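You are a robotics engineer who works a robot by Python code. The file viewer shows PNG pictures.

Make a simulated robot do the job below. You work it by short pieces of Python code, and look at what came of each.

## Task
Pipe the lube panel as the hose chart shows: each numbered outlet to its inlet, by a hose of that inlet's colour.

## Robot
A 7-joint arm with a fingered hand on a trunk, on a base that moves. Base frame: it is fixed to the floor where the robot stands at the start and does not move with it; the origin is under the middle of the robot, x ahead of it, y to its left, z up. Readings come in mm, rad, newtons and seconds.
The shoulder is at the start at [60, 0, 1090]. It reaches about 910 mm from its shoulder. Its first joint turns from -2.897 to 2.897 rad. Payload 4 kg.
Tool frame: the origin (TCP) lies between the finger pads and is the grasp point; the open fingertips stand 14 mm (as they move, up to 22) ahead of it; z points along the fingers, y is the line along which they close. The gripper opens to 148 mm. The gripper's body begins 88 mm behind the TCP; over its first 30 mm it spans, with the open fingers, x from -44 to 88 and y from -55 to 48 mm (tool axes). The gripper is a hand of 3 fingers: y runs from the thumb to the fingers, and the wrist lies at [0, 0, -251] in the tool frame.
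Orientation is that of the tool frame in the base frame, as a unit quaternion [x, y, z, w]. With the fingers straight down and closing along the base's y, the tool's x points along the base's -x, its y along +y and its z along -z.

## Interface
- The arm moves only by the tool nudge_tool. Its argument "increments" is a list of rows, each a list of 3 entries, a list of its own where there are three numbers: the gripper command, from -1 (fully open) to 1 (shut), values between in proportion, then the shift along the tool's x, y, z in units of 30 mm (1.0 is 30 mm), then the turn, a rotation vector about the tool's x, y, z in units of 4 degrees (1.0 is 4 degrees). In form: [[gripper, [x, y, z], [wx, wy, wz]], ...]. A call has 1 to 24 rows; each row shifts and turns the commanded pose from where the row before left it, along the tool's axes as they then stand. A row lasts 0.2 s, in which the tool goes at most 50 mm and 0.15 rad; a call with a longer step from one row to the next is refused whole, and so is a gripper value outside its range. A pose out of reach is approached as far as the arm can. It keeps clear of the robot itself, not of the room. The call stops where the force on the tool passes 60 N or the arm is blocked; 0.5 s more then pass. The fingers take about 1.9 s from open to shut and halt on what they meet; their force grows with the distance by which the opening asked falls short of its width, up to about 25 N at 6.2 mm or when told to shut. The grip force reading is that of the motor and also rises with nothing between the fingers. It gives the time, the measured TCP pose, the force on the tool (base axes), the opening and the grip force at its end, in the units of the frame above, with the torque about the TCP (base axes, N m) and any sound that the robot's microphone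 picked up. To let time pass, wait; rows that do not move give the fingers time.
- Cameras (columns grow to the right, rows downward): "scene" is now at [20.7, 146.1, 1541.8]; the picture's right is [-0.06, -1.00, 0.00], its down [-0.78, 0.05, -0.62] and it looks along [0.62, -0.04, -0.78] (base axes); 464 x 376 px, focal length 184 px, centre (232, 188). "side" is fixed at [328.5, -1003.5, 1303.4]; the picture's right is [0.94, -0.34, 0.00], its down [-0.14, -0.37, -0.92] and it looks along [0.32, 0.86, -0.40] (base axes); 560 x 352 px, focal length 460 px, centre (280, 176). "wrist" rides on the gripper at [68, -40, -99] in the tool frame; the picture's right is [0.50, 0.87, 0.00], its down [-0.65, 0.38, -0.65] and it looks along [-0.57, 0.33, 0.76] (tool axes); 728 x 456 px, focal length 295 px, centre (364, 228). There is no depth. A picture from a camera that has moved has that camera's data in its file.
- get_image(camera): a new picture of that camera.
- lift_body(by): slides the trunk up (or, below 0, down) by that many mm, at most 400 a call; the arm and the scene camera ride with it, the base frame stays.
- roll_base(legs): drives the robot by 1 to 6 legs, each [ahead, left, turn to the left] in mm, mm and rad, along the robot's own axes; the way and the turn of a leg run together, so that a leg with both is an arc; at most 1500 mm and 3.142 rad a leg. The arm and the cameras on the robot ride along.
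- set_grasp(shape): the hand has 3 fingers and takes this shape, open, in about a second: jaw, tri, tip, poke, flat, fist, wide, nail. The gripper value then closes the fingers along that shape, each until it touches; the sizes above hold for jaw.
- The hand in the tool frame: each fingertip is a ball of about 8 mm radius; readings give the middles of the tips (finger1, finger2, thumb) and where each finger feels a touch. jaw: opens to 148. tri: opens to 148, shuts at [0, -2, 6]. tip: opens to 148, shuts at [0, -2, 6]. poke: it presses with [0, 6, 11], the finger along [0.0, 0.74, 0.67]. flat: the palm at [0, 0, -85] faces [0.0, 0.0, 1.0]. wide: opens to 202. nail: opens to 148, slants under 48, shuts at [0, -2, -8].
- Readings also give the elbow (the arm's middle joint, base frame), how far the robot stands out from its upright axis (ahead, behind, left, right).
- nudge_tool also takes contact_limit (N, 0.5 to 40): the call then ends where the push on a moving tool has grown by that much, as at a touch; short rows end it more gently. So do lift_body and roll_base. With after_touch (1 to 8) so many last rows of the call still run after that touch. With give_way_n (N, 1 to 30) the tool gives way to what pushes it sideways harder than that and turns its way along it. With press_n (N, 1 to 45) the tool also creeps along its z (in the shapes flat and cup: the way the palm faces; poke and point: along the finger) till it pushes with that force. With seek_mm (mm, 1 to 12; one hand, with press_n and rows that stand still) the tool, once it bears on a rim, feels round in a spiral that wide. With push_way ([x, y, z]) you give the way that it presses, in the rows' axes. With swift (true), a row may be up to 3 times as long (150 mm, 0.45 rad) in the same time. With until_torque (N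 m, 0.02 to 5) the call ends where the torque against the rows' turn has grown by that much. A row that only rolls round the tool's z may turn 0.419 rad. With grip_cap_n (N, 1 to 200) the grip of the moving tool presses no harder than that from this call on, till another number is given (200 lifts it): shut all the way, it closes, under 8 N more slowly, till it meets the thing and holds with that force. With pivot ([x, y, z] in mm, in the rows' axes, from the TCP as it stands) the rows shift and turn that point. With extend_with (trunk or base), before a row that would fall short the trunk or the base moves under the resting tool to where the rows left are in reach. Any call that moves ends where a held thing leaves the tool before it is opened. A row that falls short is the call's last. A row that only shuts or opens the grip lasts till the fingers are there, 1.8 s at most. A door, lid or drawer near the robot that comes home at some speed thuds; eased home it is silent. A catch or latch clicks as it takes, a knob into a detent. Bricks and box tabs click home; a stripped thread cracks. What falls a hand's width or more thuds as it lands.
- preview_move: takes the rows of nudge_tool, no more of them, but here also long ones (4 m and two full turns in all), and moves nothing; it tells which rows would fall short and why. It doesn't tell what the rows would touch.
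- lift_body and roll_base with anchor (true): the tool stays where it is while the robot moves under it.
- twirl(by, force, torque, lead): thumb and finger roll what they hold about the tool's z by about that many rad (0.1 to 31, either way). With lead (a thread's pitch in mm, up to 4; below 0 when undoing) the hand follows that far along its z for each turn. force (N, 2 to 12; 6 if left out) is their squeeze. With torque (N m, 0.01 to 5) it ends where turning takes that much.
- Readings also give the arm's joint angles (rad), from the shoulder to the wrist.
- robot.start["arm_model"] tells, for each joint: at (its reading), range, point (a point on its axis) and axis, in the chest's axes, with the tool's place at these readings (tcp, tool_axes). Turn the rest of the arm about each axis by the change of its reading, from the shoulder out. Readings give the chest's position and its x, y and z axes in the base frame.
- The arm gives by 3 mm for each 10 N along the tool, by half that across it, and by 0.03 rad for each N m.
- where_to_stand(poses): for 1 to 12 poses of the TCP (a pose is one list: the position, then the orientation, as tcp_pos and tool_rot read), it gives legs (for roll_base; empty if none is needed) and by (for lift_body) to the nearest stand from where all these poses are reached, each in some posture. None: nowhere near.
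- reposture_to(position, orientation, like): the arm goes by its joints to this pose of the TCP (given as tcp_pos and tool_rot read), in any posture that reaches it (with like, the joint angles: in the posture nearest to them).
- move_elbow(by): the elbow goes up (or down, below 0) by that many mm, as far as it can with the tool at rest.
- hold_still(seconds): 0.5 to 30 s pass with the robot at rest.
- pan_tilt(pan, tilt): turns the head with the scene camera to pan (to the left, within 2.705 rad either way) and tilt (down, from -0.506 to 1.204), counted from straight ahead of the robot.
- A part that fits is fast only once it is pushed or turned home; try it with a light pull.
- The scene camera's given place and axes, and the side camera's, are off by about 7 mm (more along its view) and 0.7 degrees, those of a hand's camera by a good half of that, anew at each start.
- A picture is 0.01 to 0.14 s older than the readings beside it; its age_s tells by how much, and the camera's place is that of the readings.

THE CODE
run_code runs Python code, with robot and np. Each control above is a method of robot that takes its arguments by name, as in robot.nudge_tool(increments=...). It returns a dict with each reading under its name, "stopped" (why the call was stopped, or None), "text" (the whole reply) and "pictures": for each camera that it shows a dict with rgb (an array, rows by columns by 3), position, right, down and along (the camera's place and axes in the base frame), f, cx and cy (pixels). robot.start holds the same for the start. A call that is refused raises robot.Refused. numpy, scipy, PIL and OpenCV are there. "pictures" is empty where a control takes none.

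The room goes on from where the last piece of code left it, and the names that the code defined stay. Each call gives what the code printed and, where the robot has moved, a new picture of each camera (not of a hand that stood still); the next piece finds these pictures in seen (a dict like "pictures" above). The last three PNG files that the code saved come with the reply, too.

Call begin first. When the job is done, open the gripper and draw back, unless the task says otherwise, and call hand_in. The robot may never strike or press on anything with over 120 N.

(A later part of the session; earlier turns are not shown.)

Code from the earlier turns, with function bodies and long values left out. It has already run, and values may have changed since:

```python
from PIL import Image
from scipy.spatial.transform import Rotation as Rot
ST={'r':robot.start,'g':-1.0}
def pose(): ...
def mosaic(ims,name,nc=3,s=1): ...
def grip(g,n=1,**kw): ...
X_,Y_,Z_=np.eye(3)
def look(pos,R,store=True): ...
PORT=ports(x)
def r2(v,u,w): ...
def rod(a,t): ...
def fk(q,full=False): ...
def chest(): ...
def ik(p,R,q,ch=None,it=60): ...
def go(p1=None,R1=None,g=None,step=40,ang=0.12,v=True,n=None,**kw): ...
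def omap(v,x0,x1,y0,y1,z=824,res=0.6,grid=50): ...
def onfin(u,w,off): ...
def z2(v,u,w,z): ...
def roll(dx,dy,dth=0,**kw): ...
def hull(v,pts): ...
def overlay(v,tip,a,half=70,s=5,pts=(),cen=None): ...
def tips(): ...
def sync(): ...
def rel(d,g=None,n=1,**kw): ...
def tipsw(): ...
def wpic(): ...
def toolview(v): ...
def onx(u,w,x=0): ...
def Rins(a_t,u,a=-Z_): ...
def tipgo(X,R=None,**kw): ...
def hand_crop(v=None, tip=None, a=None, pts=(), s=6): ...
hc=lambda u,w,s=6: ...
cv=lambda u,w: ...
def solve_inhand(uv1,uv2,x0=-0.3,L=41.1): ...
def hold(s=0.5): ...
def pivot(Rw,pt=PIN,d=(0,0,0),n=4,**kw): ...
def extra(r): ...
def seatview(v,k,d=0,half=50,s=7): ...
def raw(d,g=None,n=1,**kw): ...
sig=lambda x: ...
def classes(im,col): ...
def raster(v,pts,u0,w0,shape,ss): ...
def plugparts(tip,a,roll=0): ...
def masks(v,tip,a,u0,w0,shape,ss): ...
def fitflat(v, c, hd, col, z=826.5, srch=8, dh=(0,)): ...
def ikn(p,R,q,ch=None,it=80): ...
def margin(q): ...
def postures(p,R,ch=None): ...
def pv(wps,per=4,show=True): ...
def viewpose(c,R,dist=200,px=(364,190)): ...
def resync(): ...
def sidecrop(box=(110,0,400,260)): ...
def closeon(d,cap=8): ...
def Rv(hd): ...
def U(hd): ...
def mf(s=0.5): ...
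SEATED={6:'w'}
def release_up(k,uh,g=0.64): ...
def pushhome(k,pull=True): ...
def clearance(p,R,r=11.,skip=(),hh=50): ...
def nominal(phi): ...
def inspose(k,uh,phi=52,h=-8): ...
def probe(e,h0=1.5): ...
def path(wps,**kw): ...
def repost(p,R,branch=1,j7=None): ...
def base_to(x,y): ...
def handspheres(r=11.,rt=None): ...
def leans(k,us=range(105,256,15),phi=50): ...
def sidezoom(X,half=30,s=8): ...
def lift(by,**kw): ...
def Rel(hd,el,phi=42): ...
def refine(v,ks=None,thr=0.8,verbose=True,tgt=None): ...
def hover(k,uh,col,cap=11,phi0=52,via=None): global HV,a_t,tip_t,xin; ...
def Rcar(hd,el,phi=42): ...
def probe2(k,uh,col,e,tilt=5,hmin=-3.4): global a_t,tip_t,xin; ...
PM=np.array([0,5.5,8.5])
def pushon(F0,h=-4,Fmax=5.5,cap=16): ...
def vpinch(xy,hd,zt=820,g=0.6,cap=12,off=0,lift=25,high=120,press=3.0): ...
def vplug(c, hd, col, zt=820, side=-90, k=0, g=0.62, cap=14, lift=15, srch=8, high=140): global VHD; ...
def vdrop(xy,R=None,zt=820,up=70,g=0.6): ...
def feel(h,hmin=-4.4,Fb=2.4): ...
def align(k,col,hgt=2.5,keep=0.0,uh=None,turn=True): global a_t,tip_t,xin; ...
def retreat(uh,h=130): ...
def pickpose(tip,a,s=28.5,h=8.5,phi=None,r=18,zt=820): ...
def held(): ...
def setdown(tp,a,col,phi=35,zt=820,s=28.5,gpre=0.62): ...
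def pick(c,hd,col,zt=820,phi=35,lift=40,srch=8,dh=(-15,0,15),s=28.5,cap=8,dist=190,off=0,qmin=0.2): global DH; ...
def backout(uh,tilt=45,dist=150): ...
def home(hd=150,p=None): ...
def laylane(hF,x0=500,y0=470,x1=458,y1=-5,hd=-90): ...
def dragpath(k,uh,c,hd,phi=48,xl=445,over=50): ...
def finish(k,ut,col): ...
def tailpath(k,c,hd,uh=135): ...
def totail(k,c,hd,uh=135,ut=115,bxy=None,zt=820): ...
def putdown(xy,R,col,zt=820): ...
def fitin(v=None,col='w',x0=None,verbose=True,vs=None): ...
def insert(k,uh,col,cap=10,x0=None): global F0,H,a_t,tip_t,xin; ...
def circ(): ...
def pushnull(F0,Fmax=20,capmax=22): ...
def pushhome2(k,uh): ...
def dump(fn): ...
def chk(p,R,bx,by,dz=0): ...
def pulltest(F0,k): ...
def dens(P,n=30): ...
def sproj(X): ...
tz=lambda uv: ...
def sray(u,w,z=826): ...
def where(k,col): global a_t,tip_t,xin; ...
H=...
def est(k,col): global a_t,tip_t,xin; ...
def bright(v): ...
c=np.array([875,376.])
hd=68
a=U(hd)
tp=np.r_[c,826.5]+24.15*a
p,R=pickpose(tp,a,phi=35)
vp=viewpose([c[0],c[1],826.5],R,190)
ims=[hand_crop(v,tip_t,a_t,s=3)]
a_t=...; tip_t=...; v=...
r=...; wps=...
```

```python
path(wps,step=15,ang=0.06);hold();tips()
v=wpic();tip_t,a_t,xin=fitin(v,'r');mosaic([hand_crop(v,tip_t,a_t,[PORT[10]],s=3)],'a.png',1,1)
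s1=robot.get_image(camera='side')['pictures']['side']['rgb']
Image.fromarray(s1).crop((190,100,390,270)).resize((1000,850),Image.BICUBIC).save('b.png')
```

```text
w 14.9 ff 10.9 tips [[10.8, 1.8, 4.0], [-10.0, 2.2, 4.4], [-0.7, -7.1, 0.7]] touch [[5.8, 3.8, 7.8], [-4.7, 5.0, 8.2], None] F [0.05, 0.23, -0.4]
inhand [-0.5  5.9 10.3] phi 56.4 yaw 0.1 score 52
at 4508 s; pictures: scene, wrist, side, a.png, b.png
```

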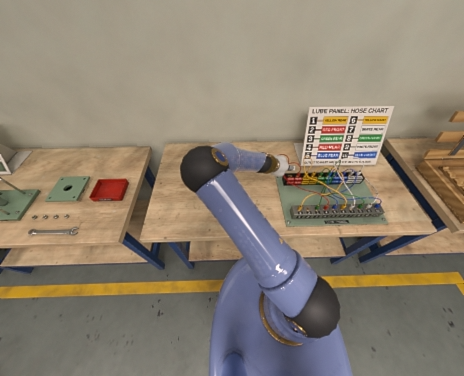

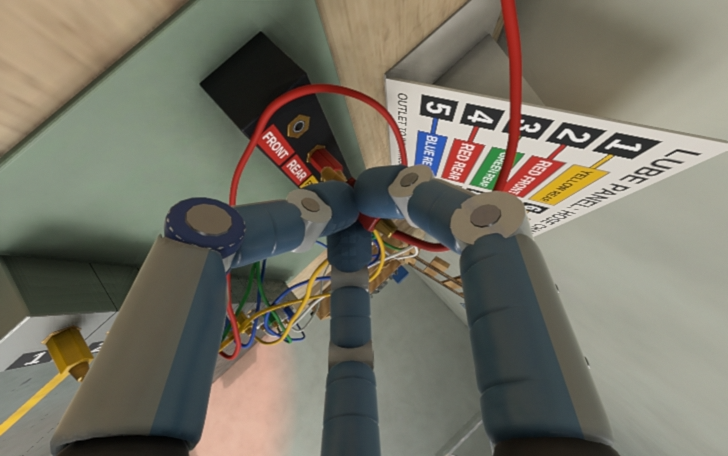

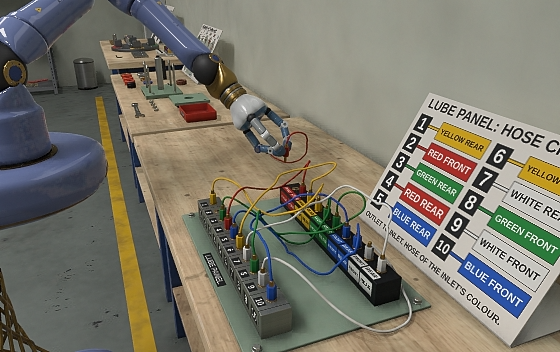

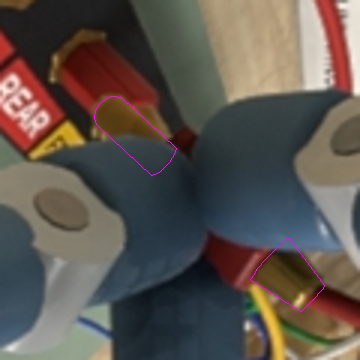

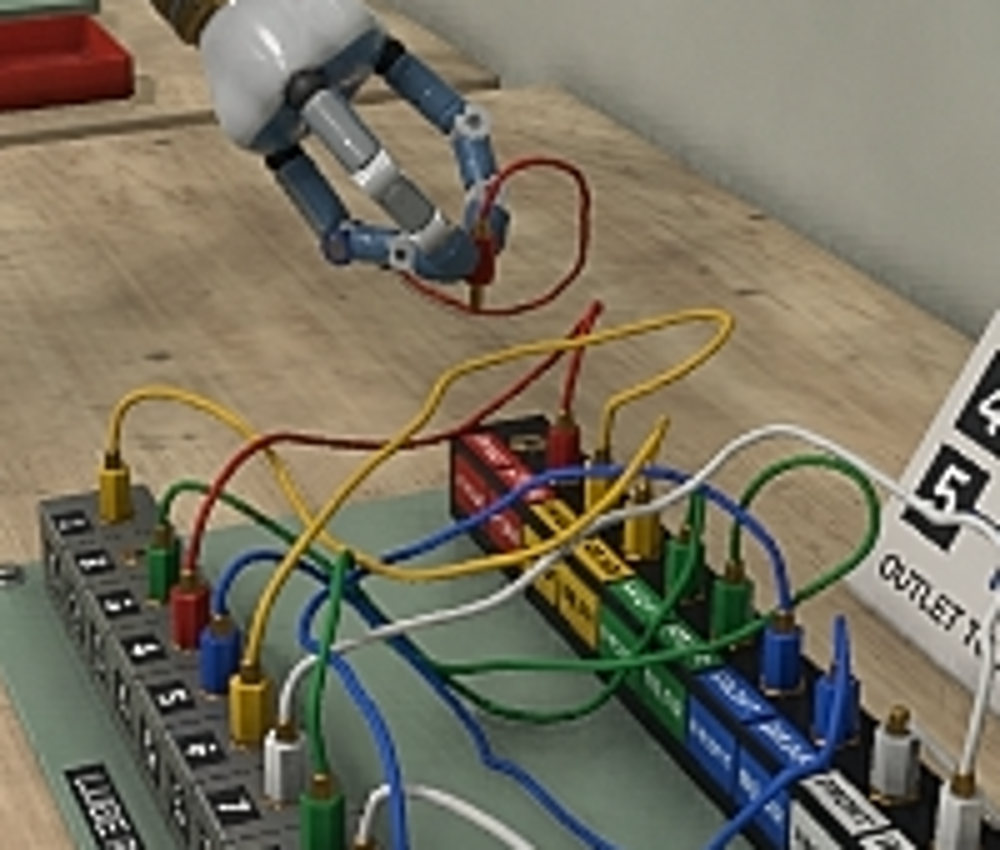

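```python
pi,Ri=inspose(10,105,55,32)
wps=[(pi+[-3,14,14],Ri),(pi,Ri)]
r=pv(wps,per=6)
if 'every row' in r['text']:
    path(wps,step=10,ang=0.06);hold()
    ok=insert(10,105,'r',cap=11);print(ok,H,xin[3]*2)
```

```text
PV: every row is in reach
fingertips at the last pose, as now bent (base frame): [[696.0, -124.0, 929.0], [676.0, -130.0, 928.0], [684.0, -120.0, 923.0]]
inhand [-0.1  5.6 10.7] phi 62.0 yaw 2.7 score 52
keep 6 clear [('f270', 'ib', 4.3), ('f30', 'ib', 17.4), ('f150', 'ib', 18.5)]
inhand [-0.4  6.4 11.2] phi 55.9 yaw -1.4 score 12
  e [-0.6  -2.98  7.29] a [-0.08 -0.02 -1.  ]
no ports
inhand [-0.2  6.3 11.4] phi 56.0 yaw -0.6 score 26
  e [1.24 0.76 1.41] a [-0.01  0.11 -0.99]
feel [(0.5, -0.1), (-0.5, -0.0), (-1.5, 1.1), (-2.5, 3.2), (-3.5, 5.0)] [0.6  0.49 4.99]
w 9.1 ff 11.0 tips [[10.8, 3.2, 3.9], [-9.9, 2.0, 4.9], [0.4, -5.0, 2.6]] touch [[6.1, 5.4, 8.5], [-5.4, 4.5, 9.4], None] F [0.61, 0.71, 4.73]
 pivot [0.19 0.28 5.82]
 pivot [-0.03 -0.22  5.83]
pushon [(-6.2, 7.2)] [0.27 0.14 7.2 ]
w 8.9 ff 13.5 tips [[9.9, 3.0, 5.3], [-8.9, 3.4, 4.4], [-0.6, -3.6, 1.9]] touch [[5.7, 5.4, 9.6], [-5.3, 4.9, 8.1], None] F [0.28, 0.36, 6.94]
True -6.2 55.99190390404222
at 4525 s; pictures: scene, wrist, side, b.png
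```

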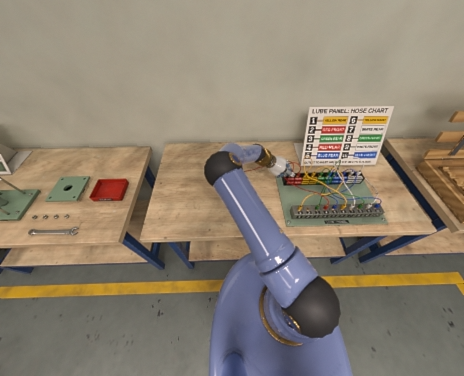

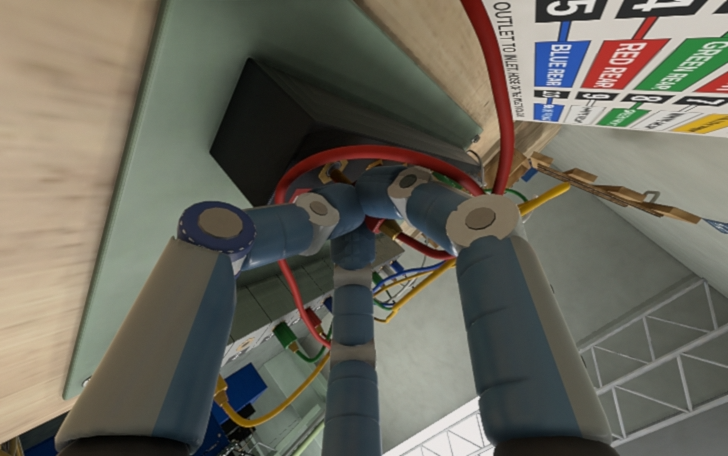

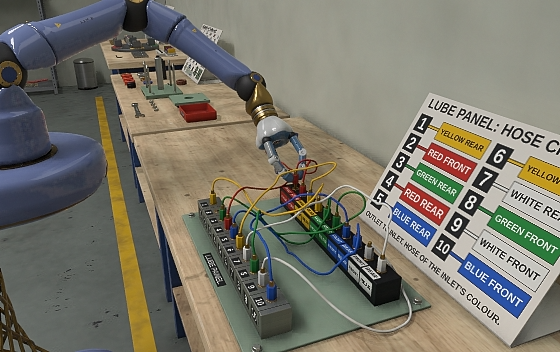

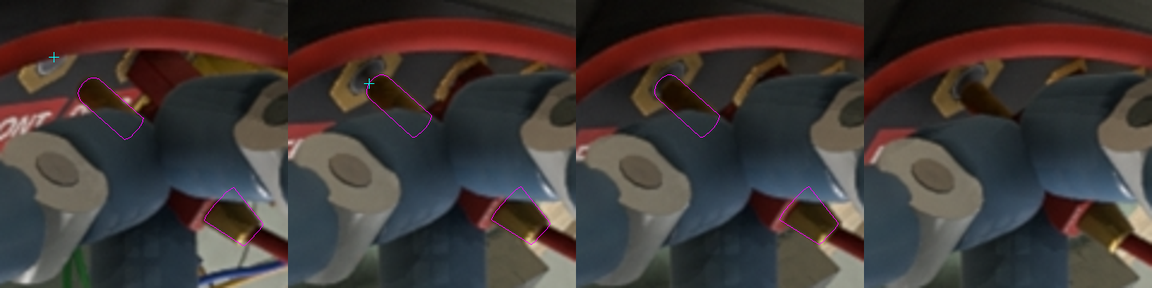

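```python
raw([0,0,4],n=2);grip(1,1,grip_cap_n=11);print(mf());raw([0,0,4],n=2);print(mf(),pose()[0]);tips()
v=wpic();vr=refine(v,tgt=10);tip_t,a_t,xin=fitin(v,'r');a=vr['R']@a_t
print(vr['t']+vr['R']@(tip_t-2.5*a_t)-[0,0,2.5]-PORT[10],a)
crop=Image.fromarray(v['rgb']).crop((300,135,420,255)).resize((600,600),Image.BICUBIC)
g=(255*(np.array(crop)/255)**0.55).astype(np.uint8)
mosaic([g,hand_crop(vr,tip_t,a_t,[PORT[10]],s=5)],'b.png',2,1)
```

```text
[ 0.05 -0.25  0.92]
[ 0.    0.18 -0.37] [ 683.4 -121.6  903.8]
w 8.8 ff 11.2 tips [[10.5, 2.0, 3.5], [-9.0, 2.9, 5.2], [0.0, -4.9, 2.3]] touch [[5.1, 2.0, 5.8], [-5.3, 3.6, 7.6], None] F [0.0, 0.18, -0.37]
refine [(10, 0.57)] [ 0.53  0.04 -0.39] res 0.04
inhand [-0.2  7.4 11.5] phi 57.0 yaw -1.3 score 15
[-2.47  2.64  4.36] [-0.03  0.15 -0.99]
at 4528 s; pictures: scene, wrist, side, b.png
```

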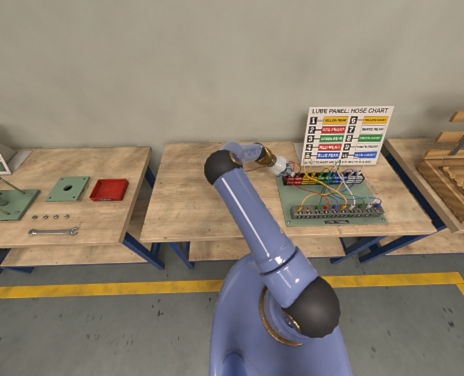

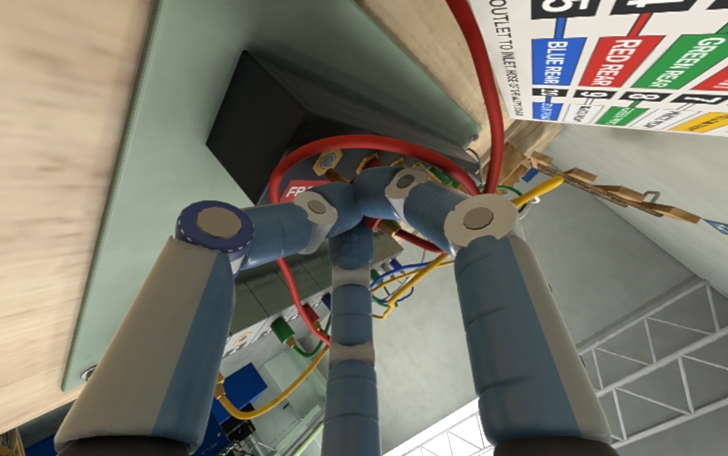

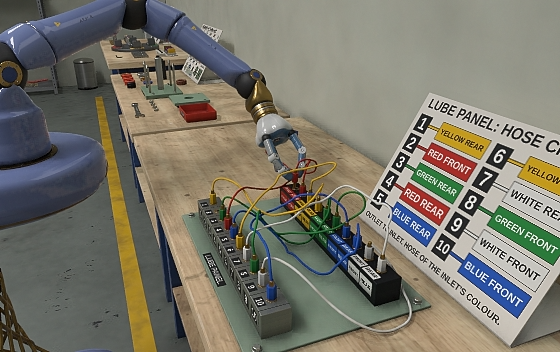

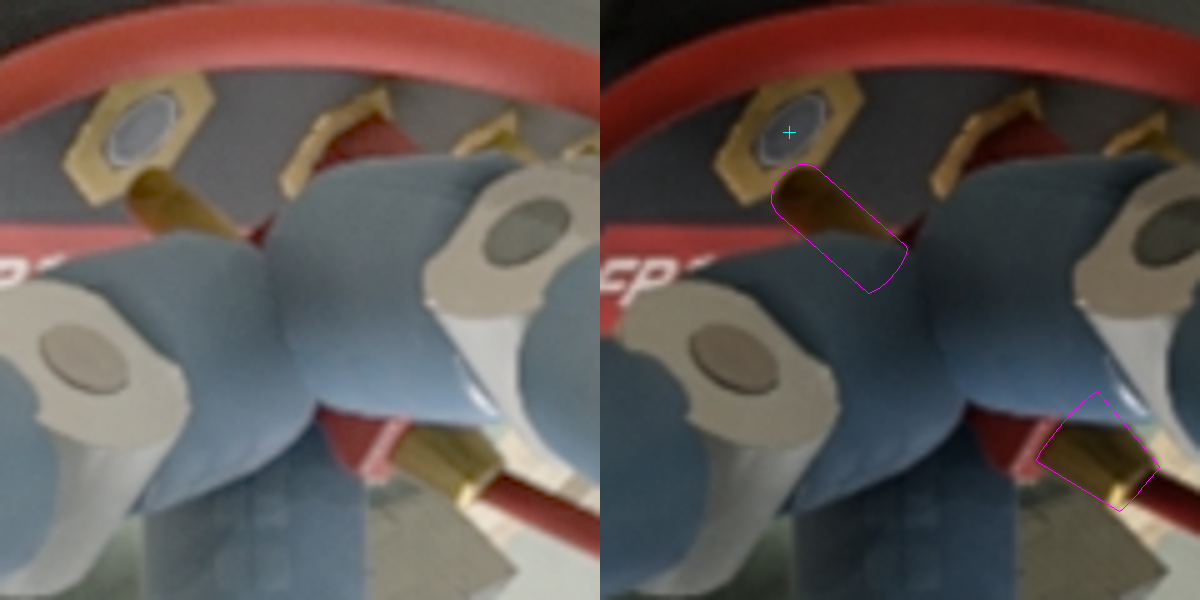

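```python
def show(k,col,fresh=False):
    global tip_t,a_t,xin
    v=wpic();vr=refine(v,tgt=k,verbose=True);tip_t,a_t,xin=fitin(v,col,x0=None if fresh else xin);a=vr['R']@a_t
    e=vr['t']+vr['R']@(tip_t-2.5*a_t)-[0,0,2.5]-PORT[k];print('  e',e,'a',a)
    im=hand_crop(vr,tip_t,a_t,[PORT[k]],s=5);return e,a,(255*(np.array(im)/255)**0.6).astype(np.uint8)
e=np.array([-2.47,2.64,4.36]);tg=-Z_+U(105)*np.tan(np.radians(3));tg/=np.linalg.norm(tg)
pivot(Rot.from_rotvec(np.cross(a,tg)).as_matrix(),pt=tip_t-2.5*a_t,d=(-e[0]+0.2,-e[1]-0.3,-1.0),n=4);hold()
e,a,im=show(10,'r');mosaic([im],'b.png',1,1);tips()
```

```text
refine [(10, 0.59)] [ 0.02  0.02 -0.05] res 0.00
inhand [-0.2  7.5 11.6] phi 56.8 yaw -1.8 score -3
  e [-0.51 -1.99  2.07] a [-0.03  0.05 -1.  ]
w 8.8 ff 10.5 tips [[10.5, 2.0, 3.5], [-9.0, 2.9, 5.2], [0.0, -4.9, 2.3]] touch [[5.6, 1.8, 5.8], [-4.9, 2.9, 7.6], None] F [0.15, -0.02, -0.48]
at 4530 s; pictures: scene, wrist, side, b.png
```

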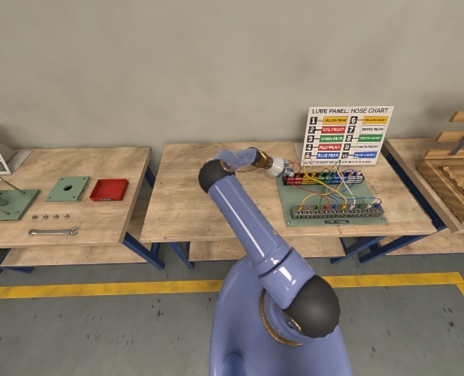

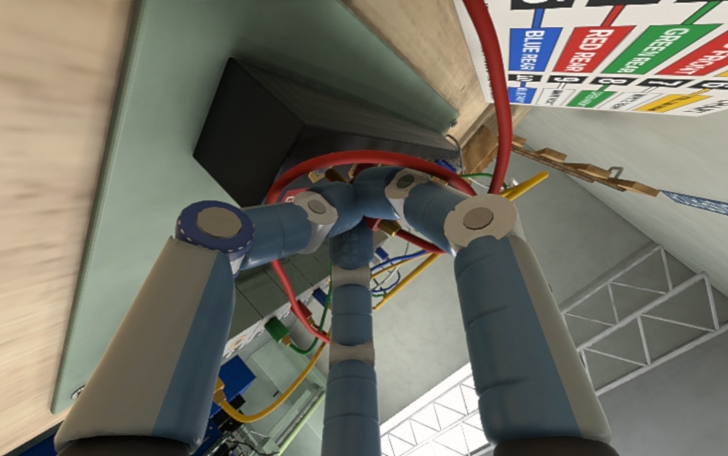

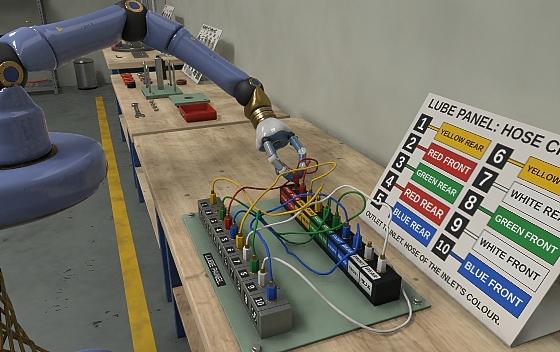

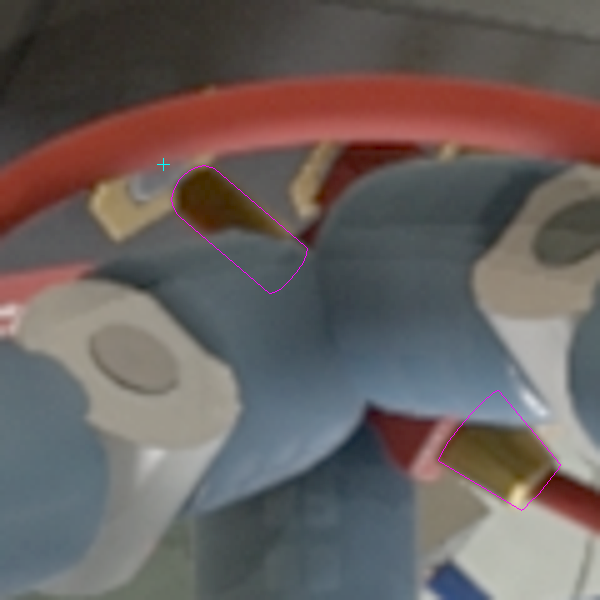

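```python
raw(U(72)*0.9);F0=mf(1.0);print(F0,pose()[0])
for i in range(8):
    r=raw([0,0,-0.9]);F=mf()-F0;print(F,pose()[0])
    if F[2]>1.6:break
e,a,im=show(10,'r');mosaic([im],'b.png',1,1);tips()
```

```text
[-0.13  0.   -0.18] [ 685.7 -123.3  900. ]
[-0.14 -0.14 -0.4 ] [ 686.7 -122.4  900. ]
[ 0.19 -0.13  0.02] [ 686.8 -122.3  899.7]
[ 0.28 -0.05 -0.33] [ 686.6 -121.3  897.8]
[-0.02  0.48  0.19] [ 686.7 -121.   897.4]
[0.22 0.63 0.83] [ 686.8 -120.6  895.5]
[0.13 1.38 1.01] [ 686.9 -121.   895.5]
[0.11 1.38 1.84] [ 685.9 -121.7  895. ]
no ports
inhand [-0.2  7.8 11.7] phi 58.3 yaw -3.0 score -32
  e [-0.85 -0.18 -2.68] a [-0.05  0.07 -1.  ]
w 8.6 ff 10.6 tips [[10.5, 2.0, 3.5], [-8.8, 3.5, 5.3], [0.0, -4.9, 2.3]] touch [[5.6, 1.5, 7.6], [-4.5, 3.1, 6.7], None] F [-0.02, 1.38, 1.66]
at 4538 s; pictures: scene, wrist, side, b.png
```

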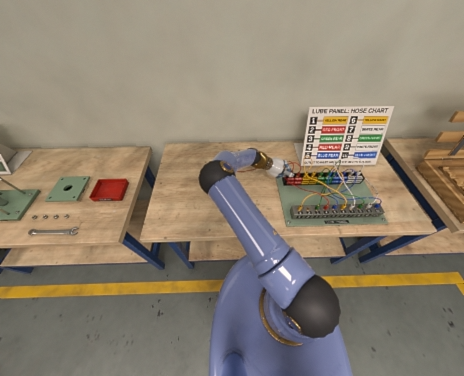

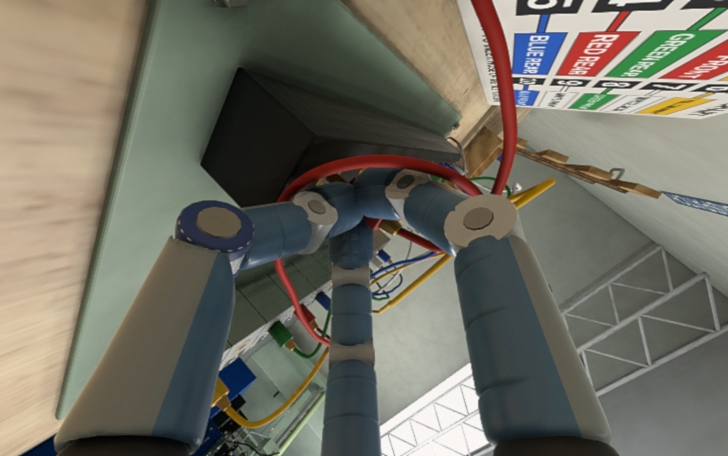

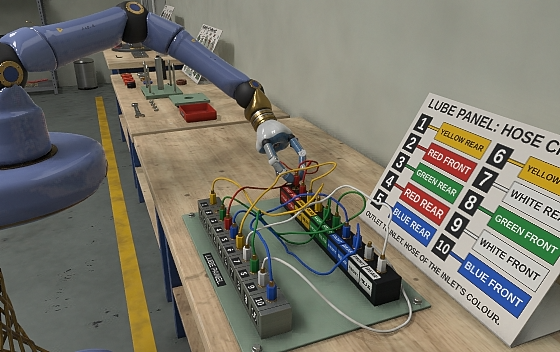

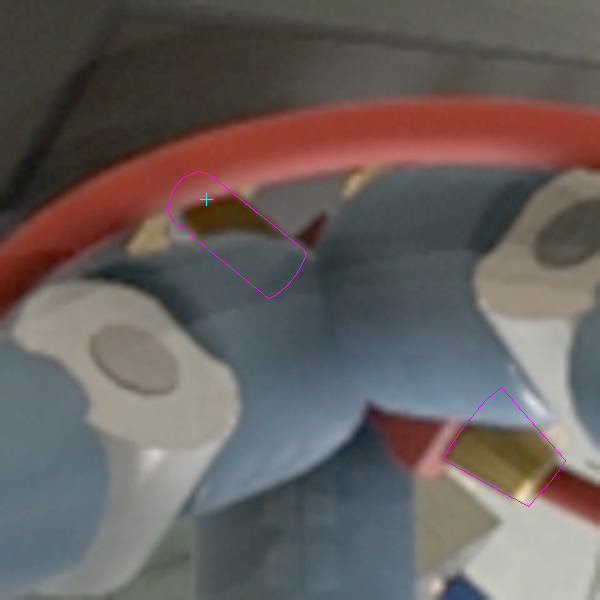

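```python
u=U(105);w=np.cross(u,Z_);H=-3
for i in range(2):
    pivot(Rot.from_rotvec(w*np.radians(3.5)).as_matrix(),pt=PM,d=u*0.8+[0,0,-0.8],n=2);H-=0.8;F=mf()-F0;print(' pivot',F,pose()[0])
tips()
out=[]
for i in range(7):
    d=np.clip(F[:2]*0.3,-0.5,0.5)*(np.abs(F[:2])>0.8)
    r=raw([d[0],d[1],-1.2],grip_cap_n=12);F=mf()-F0;print(F,pose()[0],r['stopped'],ST['r']['grip_width'])
    if F[2]>5.5 or not held():break
tips()
e,a,im=show(10,'r');mosaic([im],'b.png',1,1)
```

```text
pivot [ 0.46 -0.37  2.04] [ 686.4 -121.   894.3]
['stopped in row 2: the held thing left the tool; the commanded pose is now the measured one']
 pivot [ 0.08 -1.05  1.49] [ 686.4 -120.6  894.3]
w 8.5 ff 10.9 tips [[10.5, 2.0, 3.5], [-8.8, 3.5, 5.3], [0.0, -4.9, 2.3]] touch [[6.5, 2.8, 8.2], [-4.9, 3.6, 7.7], None] F [-0.05, -1.05, 1.31]
[ 0.65 -0.75  3.4 ] [ 686.8 -120.2  894.7] None 7.9
[0.48 0.02 4.63] [ 687.  -120.4  893.4] None 7.9
[-0.26 -0.77  3.33] [ 685.8 -119.6  892.1] None 7.9
[-0.02 -0.63  4.9 ] [ 686.1 -120.   891.3] None 7.9
[ 0.05 -0.58  5.76] [ 686.  -119.8  891. ] None 7.9
w 7.9 ff 11.8 tips [[11.2, 1.2, 4.7], [-8.8, 3.5, 5.3], [-0.4, -3.7, 1.6]] touch [[5.5, 4.2, 7.8], [-5.2, 3.6, 9.3], None] F [-0.08, -0.58, 5.58]
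no ports
inhand [-0.3  9.2 11. ] phi 47.4 yaw -2.9 score -8
  e [-0.65 -0.39 -6.88] a [-0.04 -0.01 -1.  ]
at 4551 s; pictures: scene, wrist, side, b.png
```

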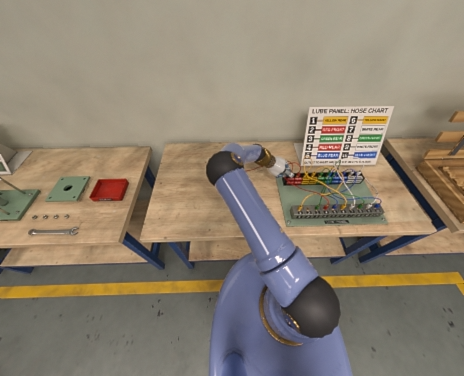

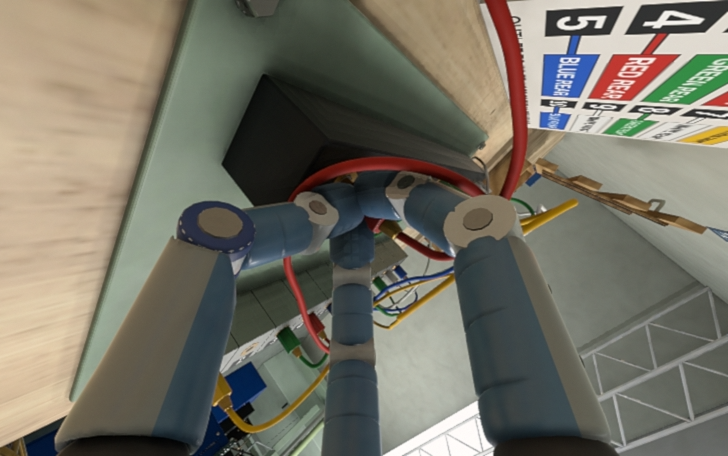

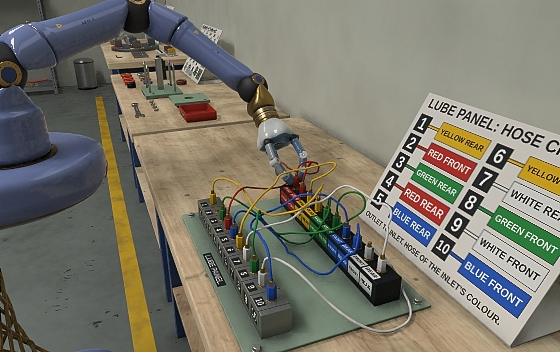

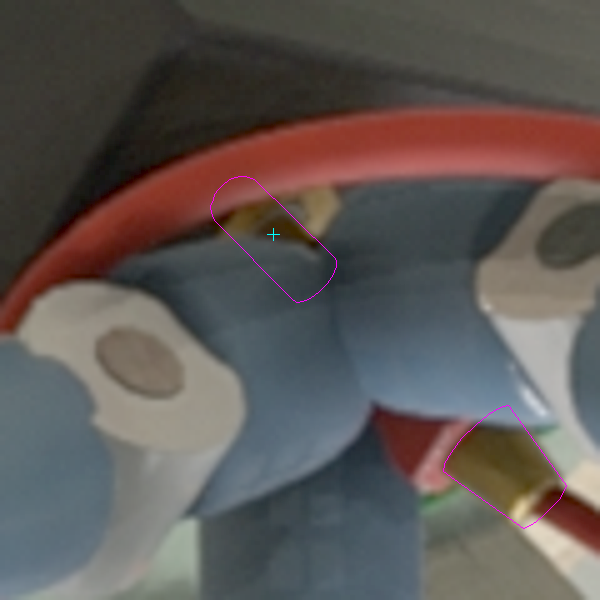

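```python
release_up(10,112,g=0.68);v=wpic();mosaic([seatview(v,10,5,half=45,s=5)],'a.png',1,1);print(mf())
s1=robot.get_image(camera='side')['pictures']['side']['rgb']
Image.fromarray(s1).crop((240,120,360,240)).resize((720,720),Image.BICUBIC).save('b.png')
```

```text
[-0.49  0.03  0.03]
at 4560 s; pictures: scene, wrist, side, a.png, b.png
```

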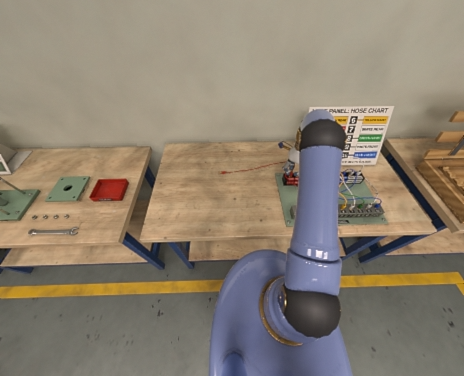

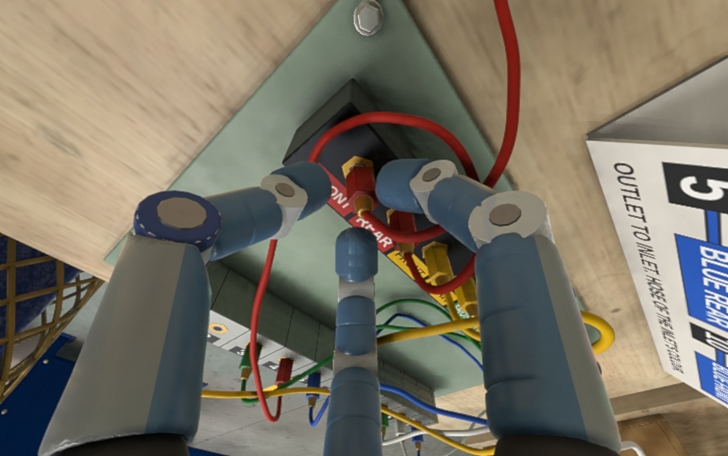

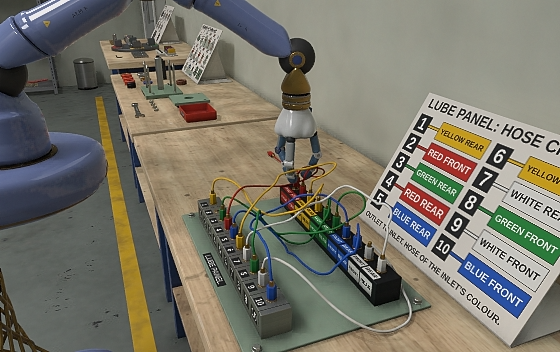

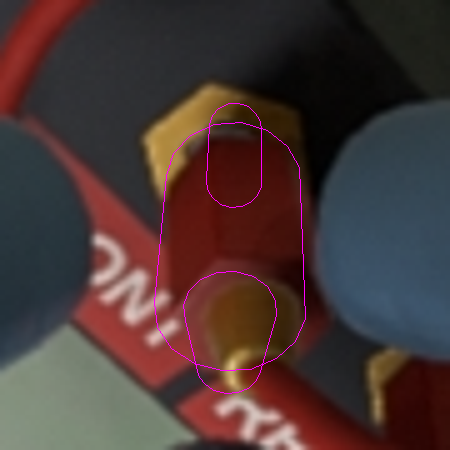

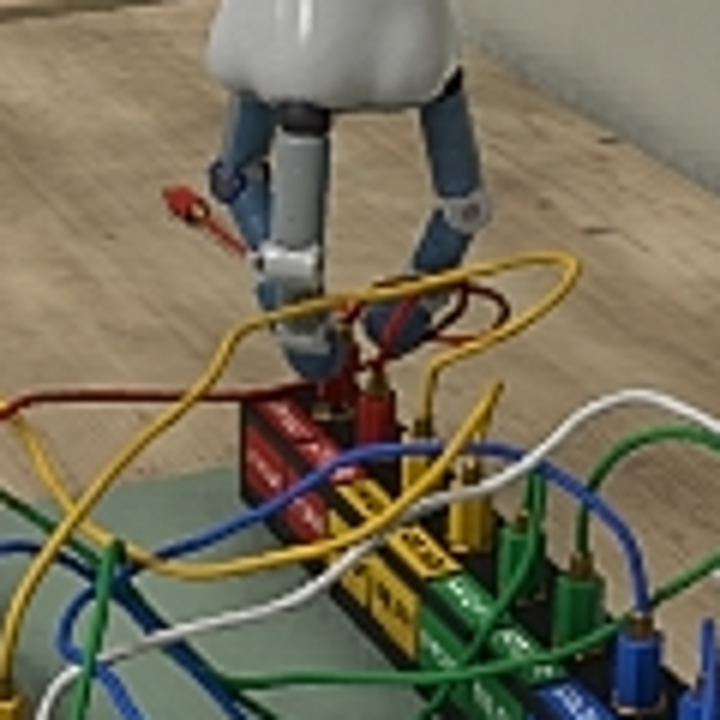

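```python
ok,ims=pushhome2(10,112);mosaic(ims,'a.png',2,1)
if ok: SEATED[10]='r'
```

```text
refine [(1, 0.93)] [ 0.11 -0.07 -0.14] res 0.01
no ports
w 8.3 ff 14.3 tips [[12.8, 7.2, 5.7], [-9.4, 6.3, 5.2], [-0.3, -9.3, 5.6]] touch [[9.2, 4.3, 5.4], [-5.0, 4.3, 4.7], [0.3, -4.5, 6.3]] F [-0.5, 1.15, 0.0]
(array([1.88, 2.42]), np.float64(11.923289695970507), array([  23.62,  161.03, -100.51]))
([-0.7, 1.1, -0.6], -0.1, [1.9, 2.4], [24.0, 161.0, -101.0], [])
([-0.9, 0.8, 1.5], -0.3, [1.9, 2.4], [24.0, 161.0, -101.0], [])
([-1.1, 0.6, 5.8], -0.6, [1.9, 2.4], [24.0, 161.0, -101.0], [])
([-0.2, 0.8, 7.1], -2.4, [1.9, 2.4], [24.0, 161.0, -101.0], [])
([-0.7, 0.8, 8.1], -2.8, [1.9, 2.4], [24.0, 161.0, -101.0], [])
([-1.0, 0.9, 9.7], -4.2, [1.9, 2.4], [24.0, 161.0, -101.0], [])
([0.0, 1.2, 11.1], -4.4, [1.9, 2.5], [23.0, 161.0, -99.0], [])
([-0.5, 0.7, 8.6], -7.5, [1.9, 2.5], [23.0, 161.0, -99.0], [])
([-1.0, 1.1, 10.3], -8.7, [1.9, 2.5], [23.0, 161.0, -99.0], ['heard: snap'])
([-0.1, 0.3, 13.3], -9.1, [1.9, 2.5], [23.0, 161.0, -99.0], [])
([0.9, 0.7, 15.0], -9.3, [2.3, 2.2], [25.0, 163.0, -101.0], [])
  pull [ 0.46 -0.55 -3.56] 3.6
no ports
SNAP
at 4590 s; pictures: scene, wrist, side, a.png
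```

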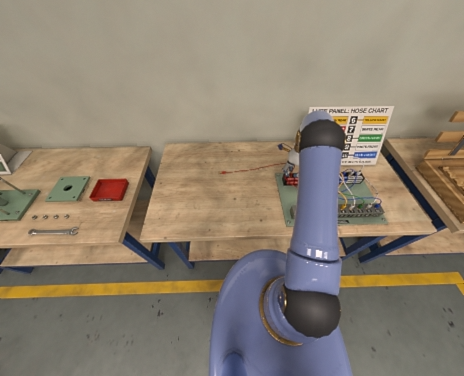

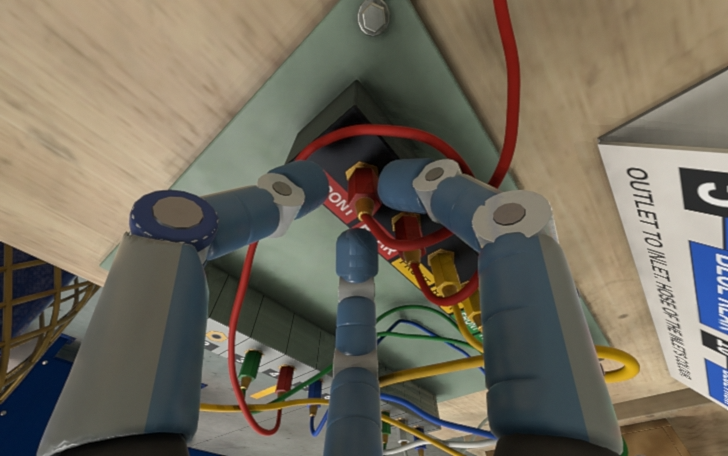

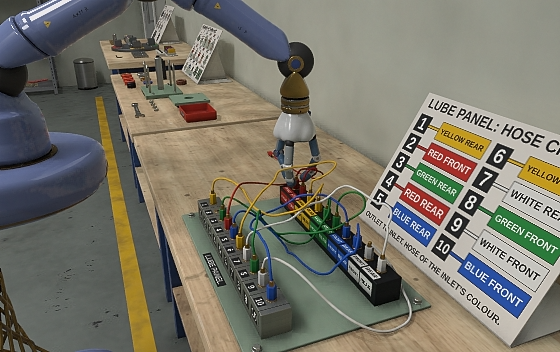

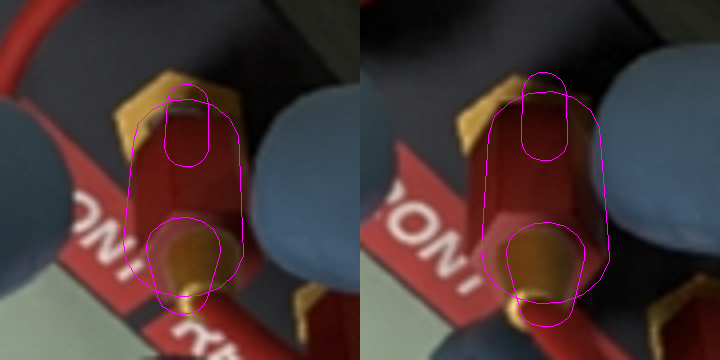

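```python
ok=backout(108);print(ok)
if ok:
    path([([660,90,1020],Rel(130,-70)),([690,260,1020],Rv(150))],g=0);hold();v=wpic()
    Image.fromarray(np.array(omap(v,480,930,-200,320,z=826,res=0.55))).save('a.png')
```

```text
True
at 4603 s; pictures: scene, wrist, side, a.png
```

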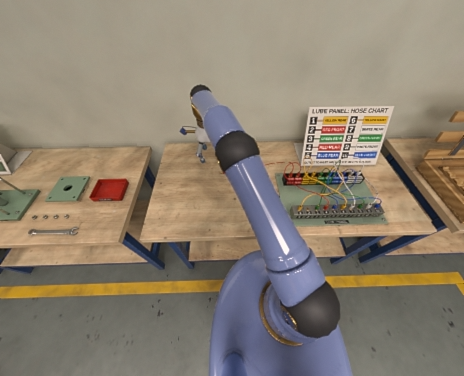

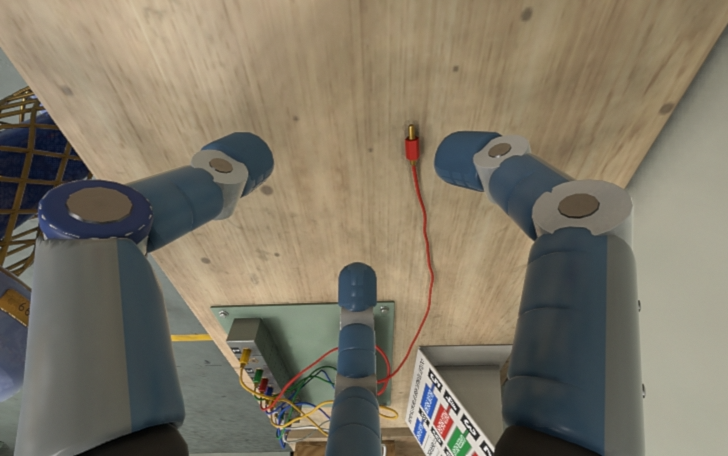

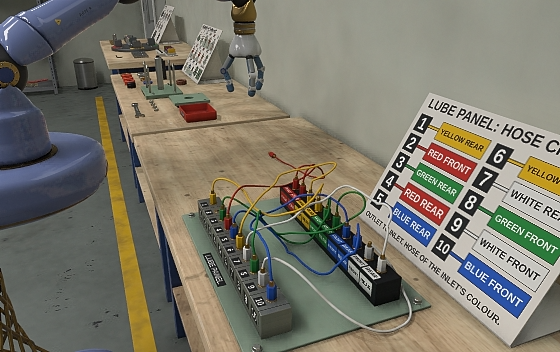

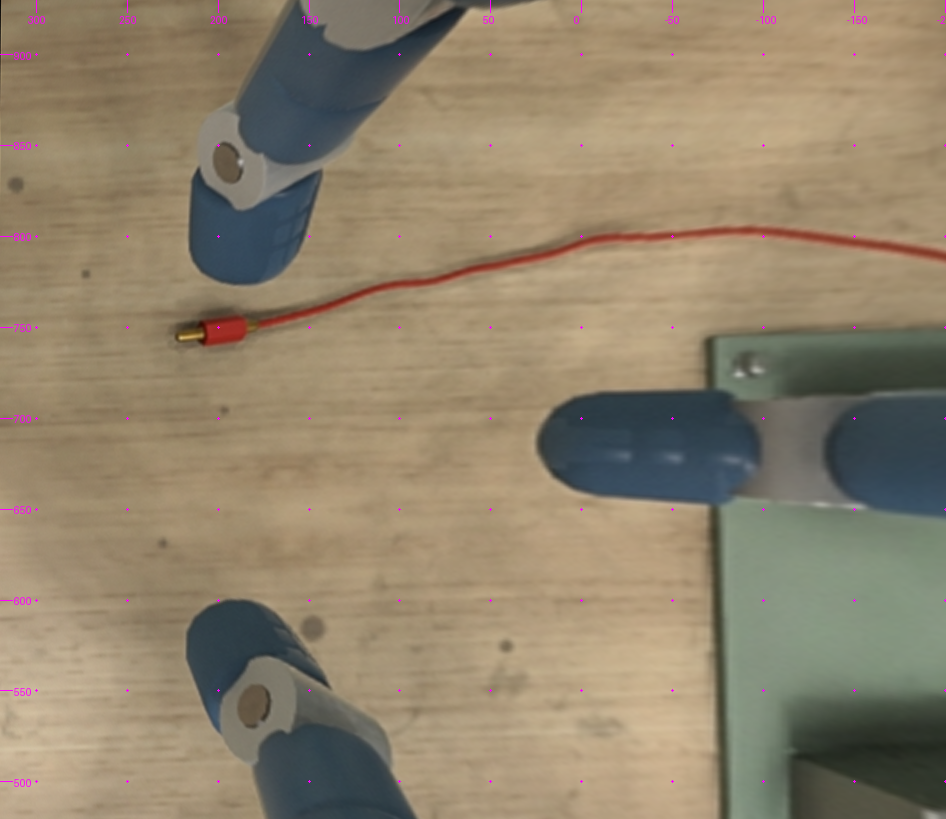

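```python
tp,a,q=fitflat(v,[748,197],98,'r',srch=8,dh=(-10,0,10));c=(tp-24.15*a)[:2];hd=np.degrees(np.arctan2(a[1],a[0]))
DH=-10;p,R=pickpose(tp,a,phi=35);vp=viewpose([c[0],c[1],826.5],R,190);DH=0
print(p,vp,p-251*R[:,2],vp-251*R[:,2])
r=pv([(vp+[0,0,50],R),(vp,R),(p,R)],per=6)
if 'every row' in r['text']: pick(c,hd,'r',off=-10)
```

```text
fit r centre [748.34 198.9 ] hd 98.5 q 0.61
[748.98 194.85 839.31] [769.24 156.94 876.64] [743.44 -10.69 983.28] [ 763.69  -48.59 1020.61]
PV: every row is in reach
fingertips at the last pose, as now bent (base frame): [[791.0, 185.0, 816.0], [714.0, 188.0, 815.0], [754.0, 225.0, 871.0]]
fit r centre [748.81 200.16] hd 99.1 q 0.55
finger z [828.17 828.69] dz -0.2 [[22.2, 17.2, 10.7], [-22.3, 18.3, 11.1], None]
fit r centre [748.8  199.89] hd 98.4 q 0.59
correction [-0.25 -1.36  0.  ] dh -0.5
w 13.8 ff 7.7 tips [[13.0, 2.1, 4.2], [-13.0, 2.8, 4.0], [0.7, -9.8, 4.1]] touch [[7.1, 5.5, 4.2], [-7.6, 4.7, 5.9], [0.0, -4.5, 7.2]] F [-0.28, -0.45, 4.08]
   z [829.81 829.27 839.58]
w 13.1 ff 8.2 tips [[11.2, 4.1, 4.0], [-10.7, 3.0, 4.7], [0.3, -8.1, 2.7]] touch [[5.5, 5.1, 7.6], [-5.4, 4.2, 7.6], None] F [0.4, -0.5, 0.0]
at 4639 s; pictures: scene, wrist, side, a.png
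```

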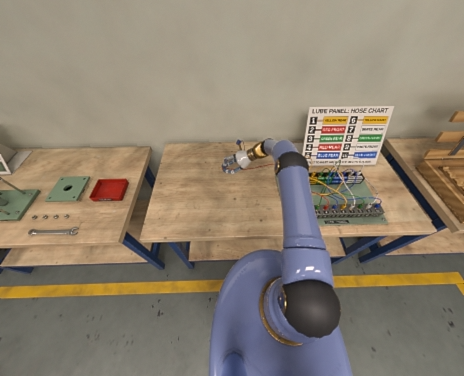

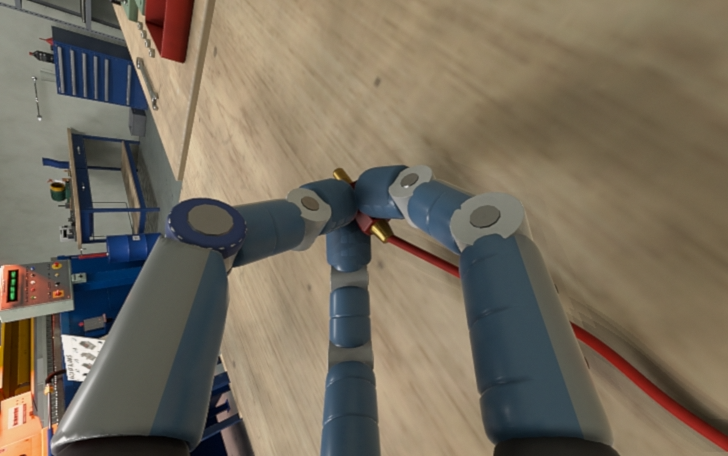

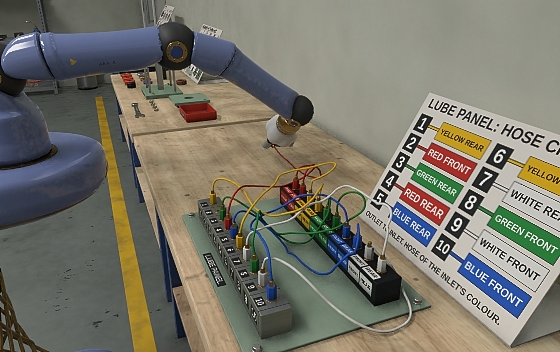

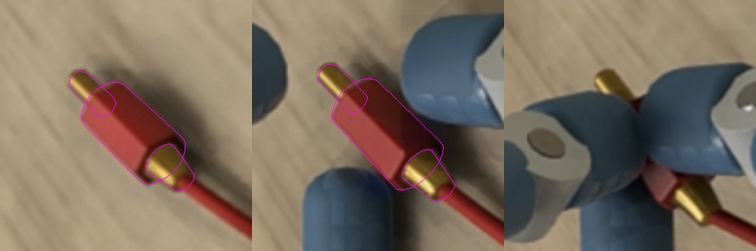

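```python
grip(1,2,grip_cap_n=11)
v=wpic();tip_t,a_t,xin=fitin(v,'r');ims=[hand_crop(v,tip_t,a_t,s=3)]
wps=[([690,120,915],Rel(98,-10)),([605,20,1000],Rel(115,-25))]
r=pv(wps,per=6);path(wps,step=12,ang=0.06);hold();tips()
roll(-160,35,anchor=True);hold();sync()
wps=[([575,-90,1070],Rel(150,-40)),([545,-188,1060],Rel(178,-50))]
r=pv(wps,per=6)
if 'every row' in r['text']:
    path(wps,step=12,ang=0.06);hold();tips()
    v=wpic();tip_t,a_t,xin=fitin(v,'r');ims.append(hand_crop(v,tip_t,a_t,s=3))
mosaic(ims,'a.png',2,1)
s1=robot.get_image(camera='side')['pictures']['side']['rgb']
Image.fromarray(s1).crop((160,100,360,270)).resize((1000,850),Image.BICUBIC).save('b.png')
```

```text
inhand [-0.8  6.3  9.4] phi 40.6 yaw -0.3 score 27
PV: every row is in reach
fingertips at the last pose, as now bent (base frame): [[615.0, 24.0, 996.0], [595.0, 15.0, 995.0], [602.0, 27.0, 1000.0]]
w 13.7 ff 10.8 tips [[10.3, 2.1, 3.3], [-10.7, 3.0, 4.7], [0.4, -6.6, 2.2]] touch [[6.0, 4.5, 7.1], [-6.3, 3.6, 8.3], None] F [-0.45, -0.14, -0.29]
rolled [-47.4, 25.4, 0.007] [-47.1, 24.8, 1147.3] None ['touch: [[5.8, 4.2, 7.3], [-6.1, 3.4, 8.4], -]', 'cut short: leg 1']
PV: every row is in reach
fingertips at the last pose, as now bent (base frame): [[546.0, -177.0, 1057.0], [546.0, -199.0, 1056.0], [537.0, -188.0, 1057.0]]
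w 13.7 ff 11.1 tips [[9.6, 2.7, 3.1], [-10.7, 3.0, 4.7], [0.4, -6.6, 2.2]] touch [[6.1, 3.6, 8.2], [-6.0, 3.9, 8.0], None] F [-0.38, -0.07, -0.48]
inhand [-0.6  5.8  9.6] phi 51.8 yaw 2.3 score 68
at 4657 s; pictures: scene, wrist, side, a.png, b.png
```

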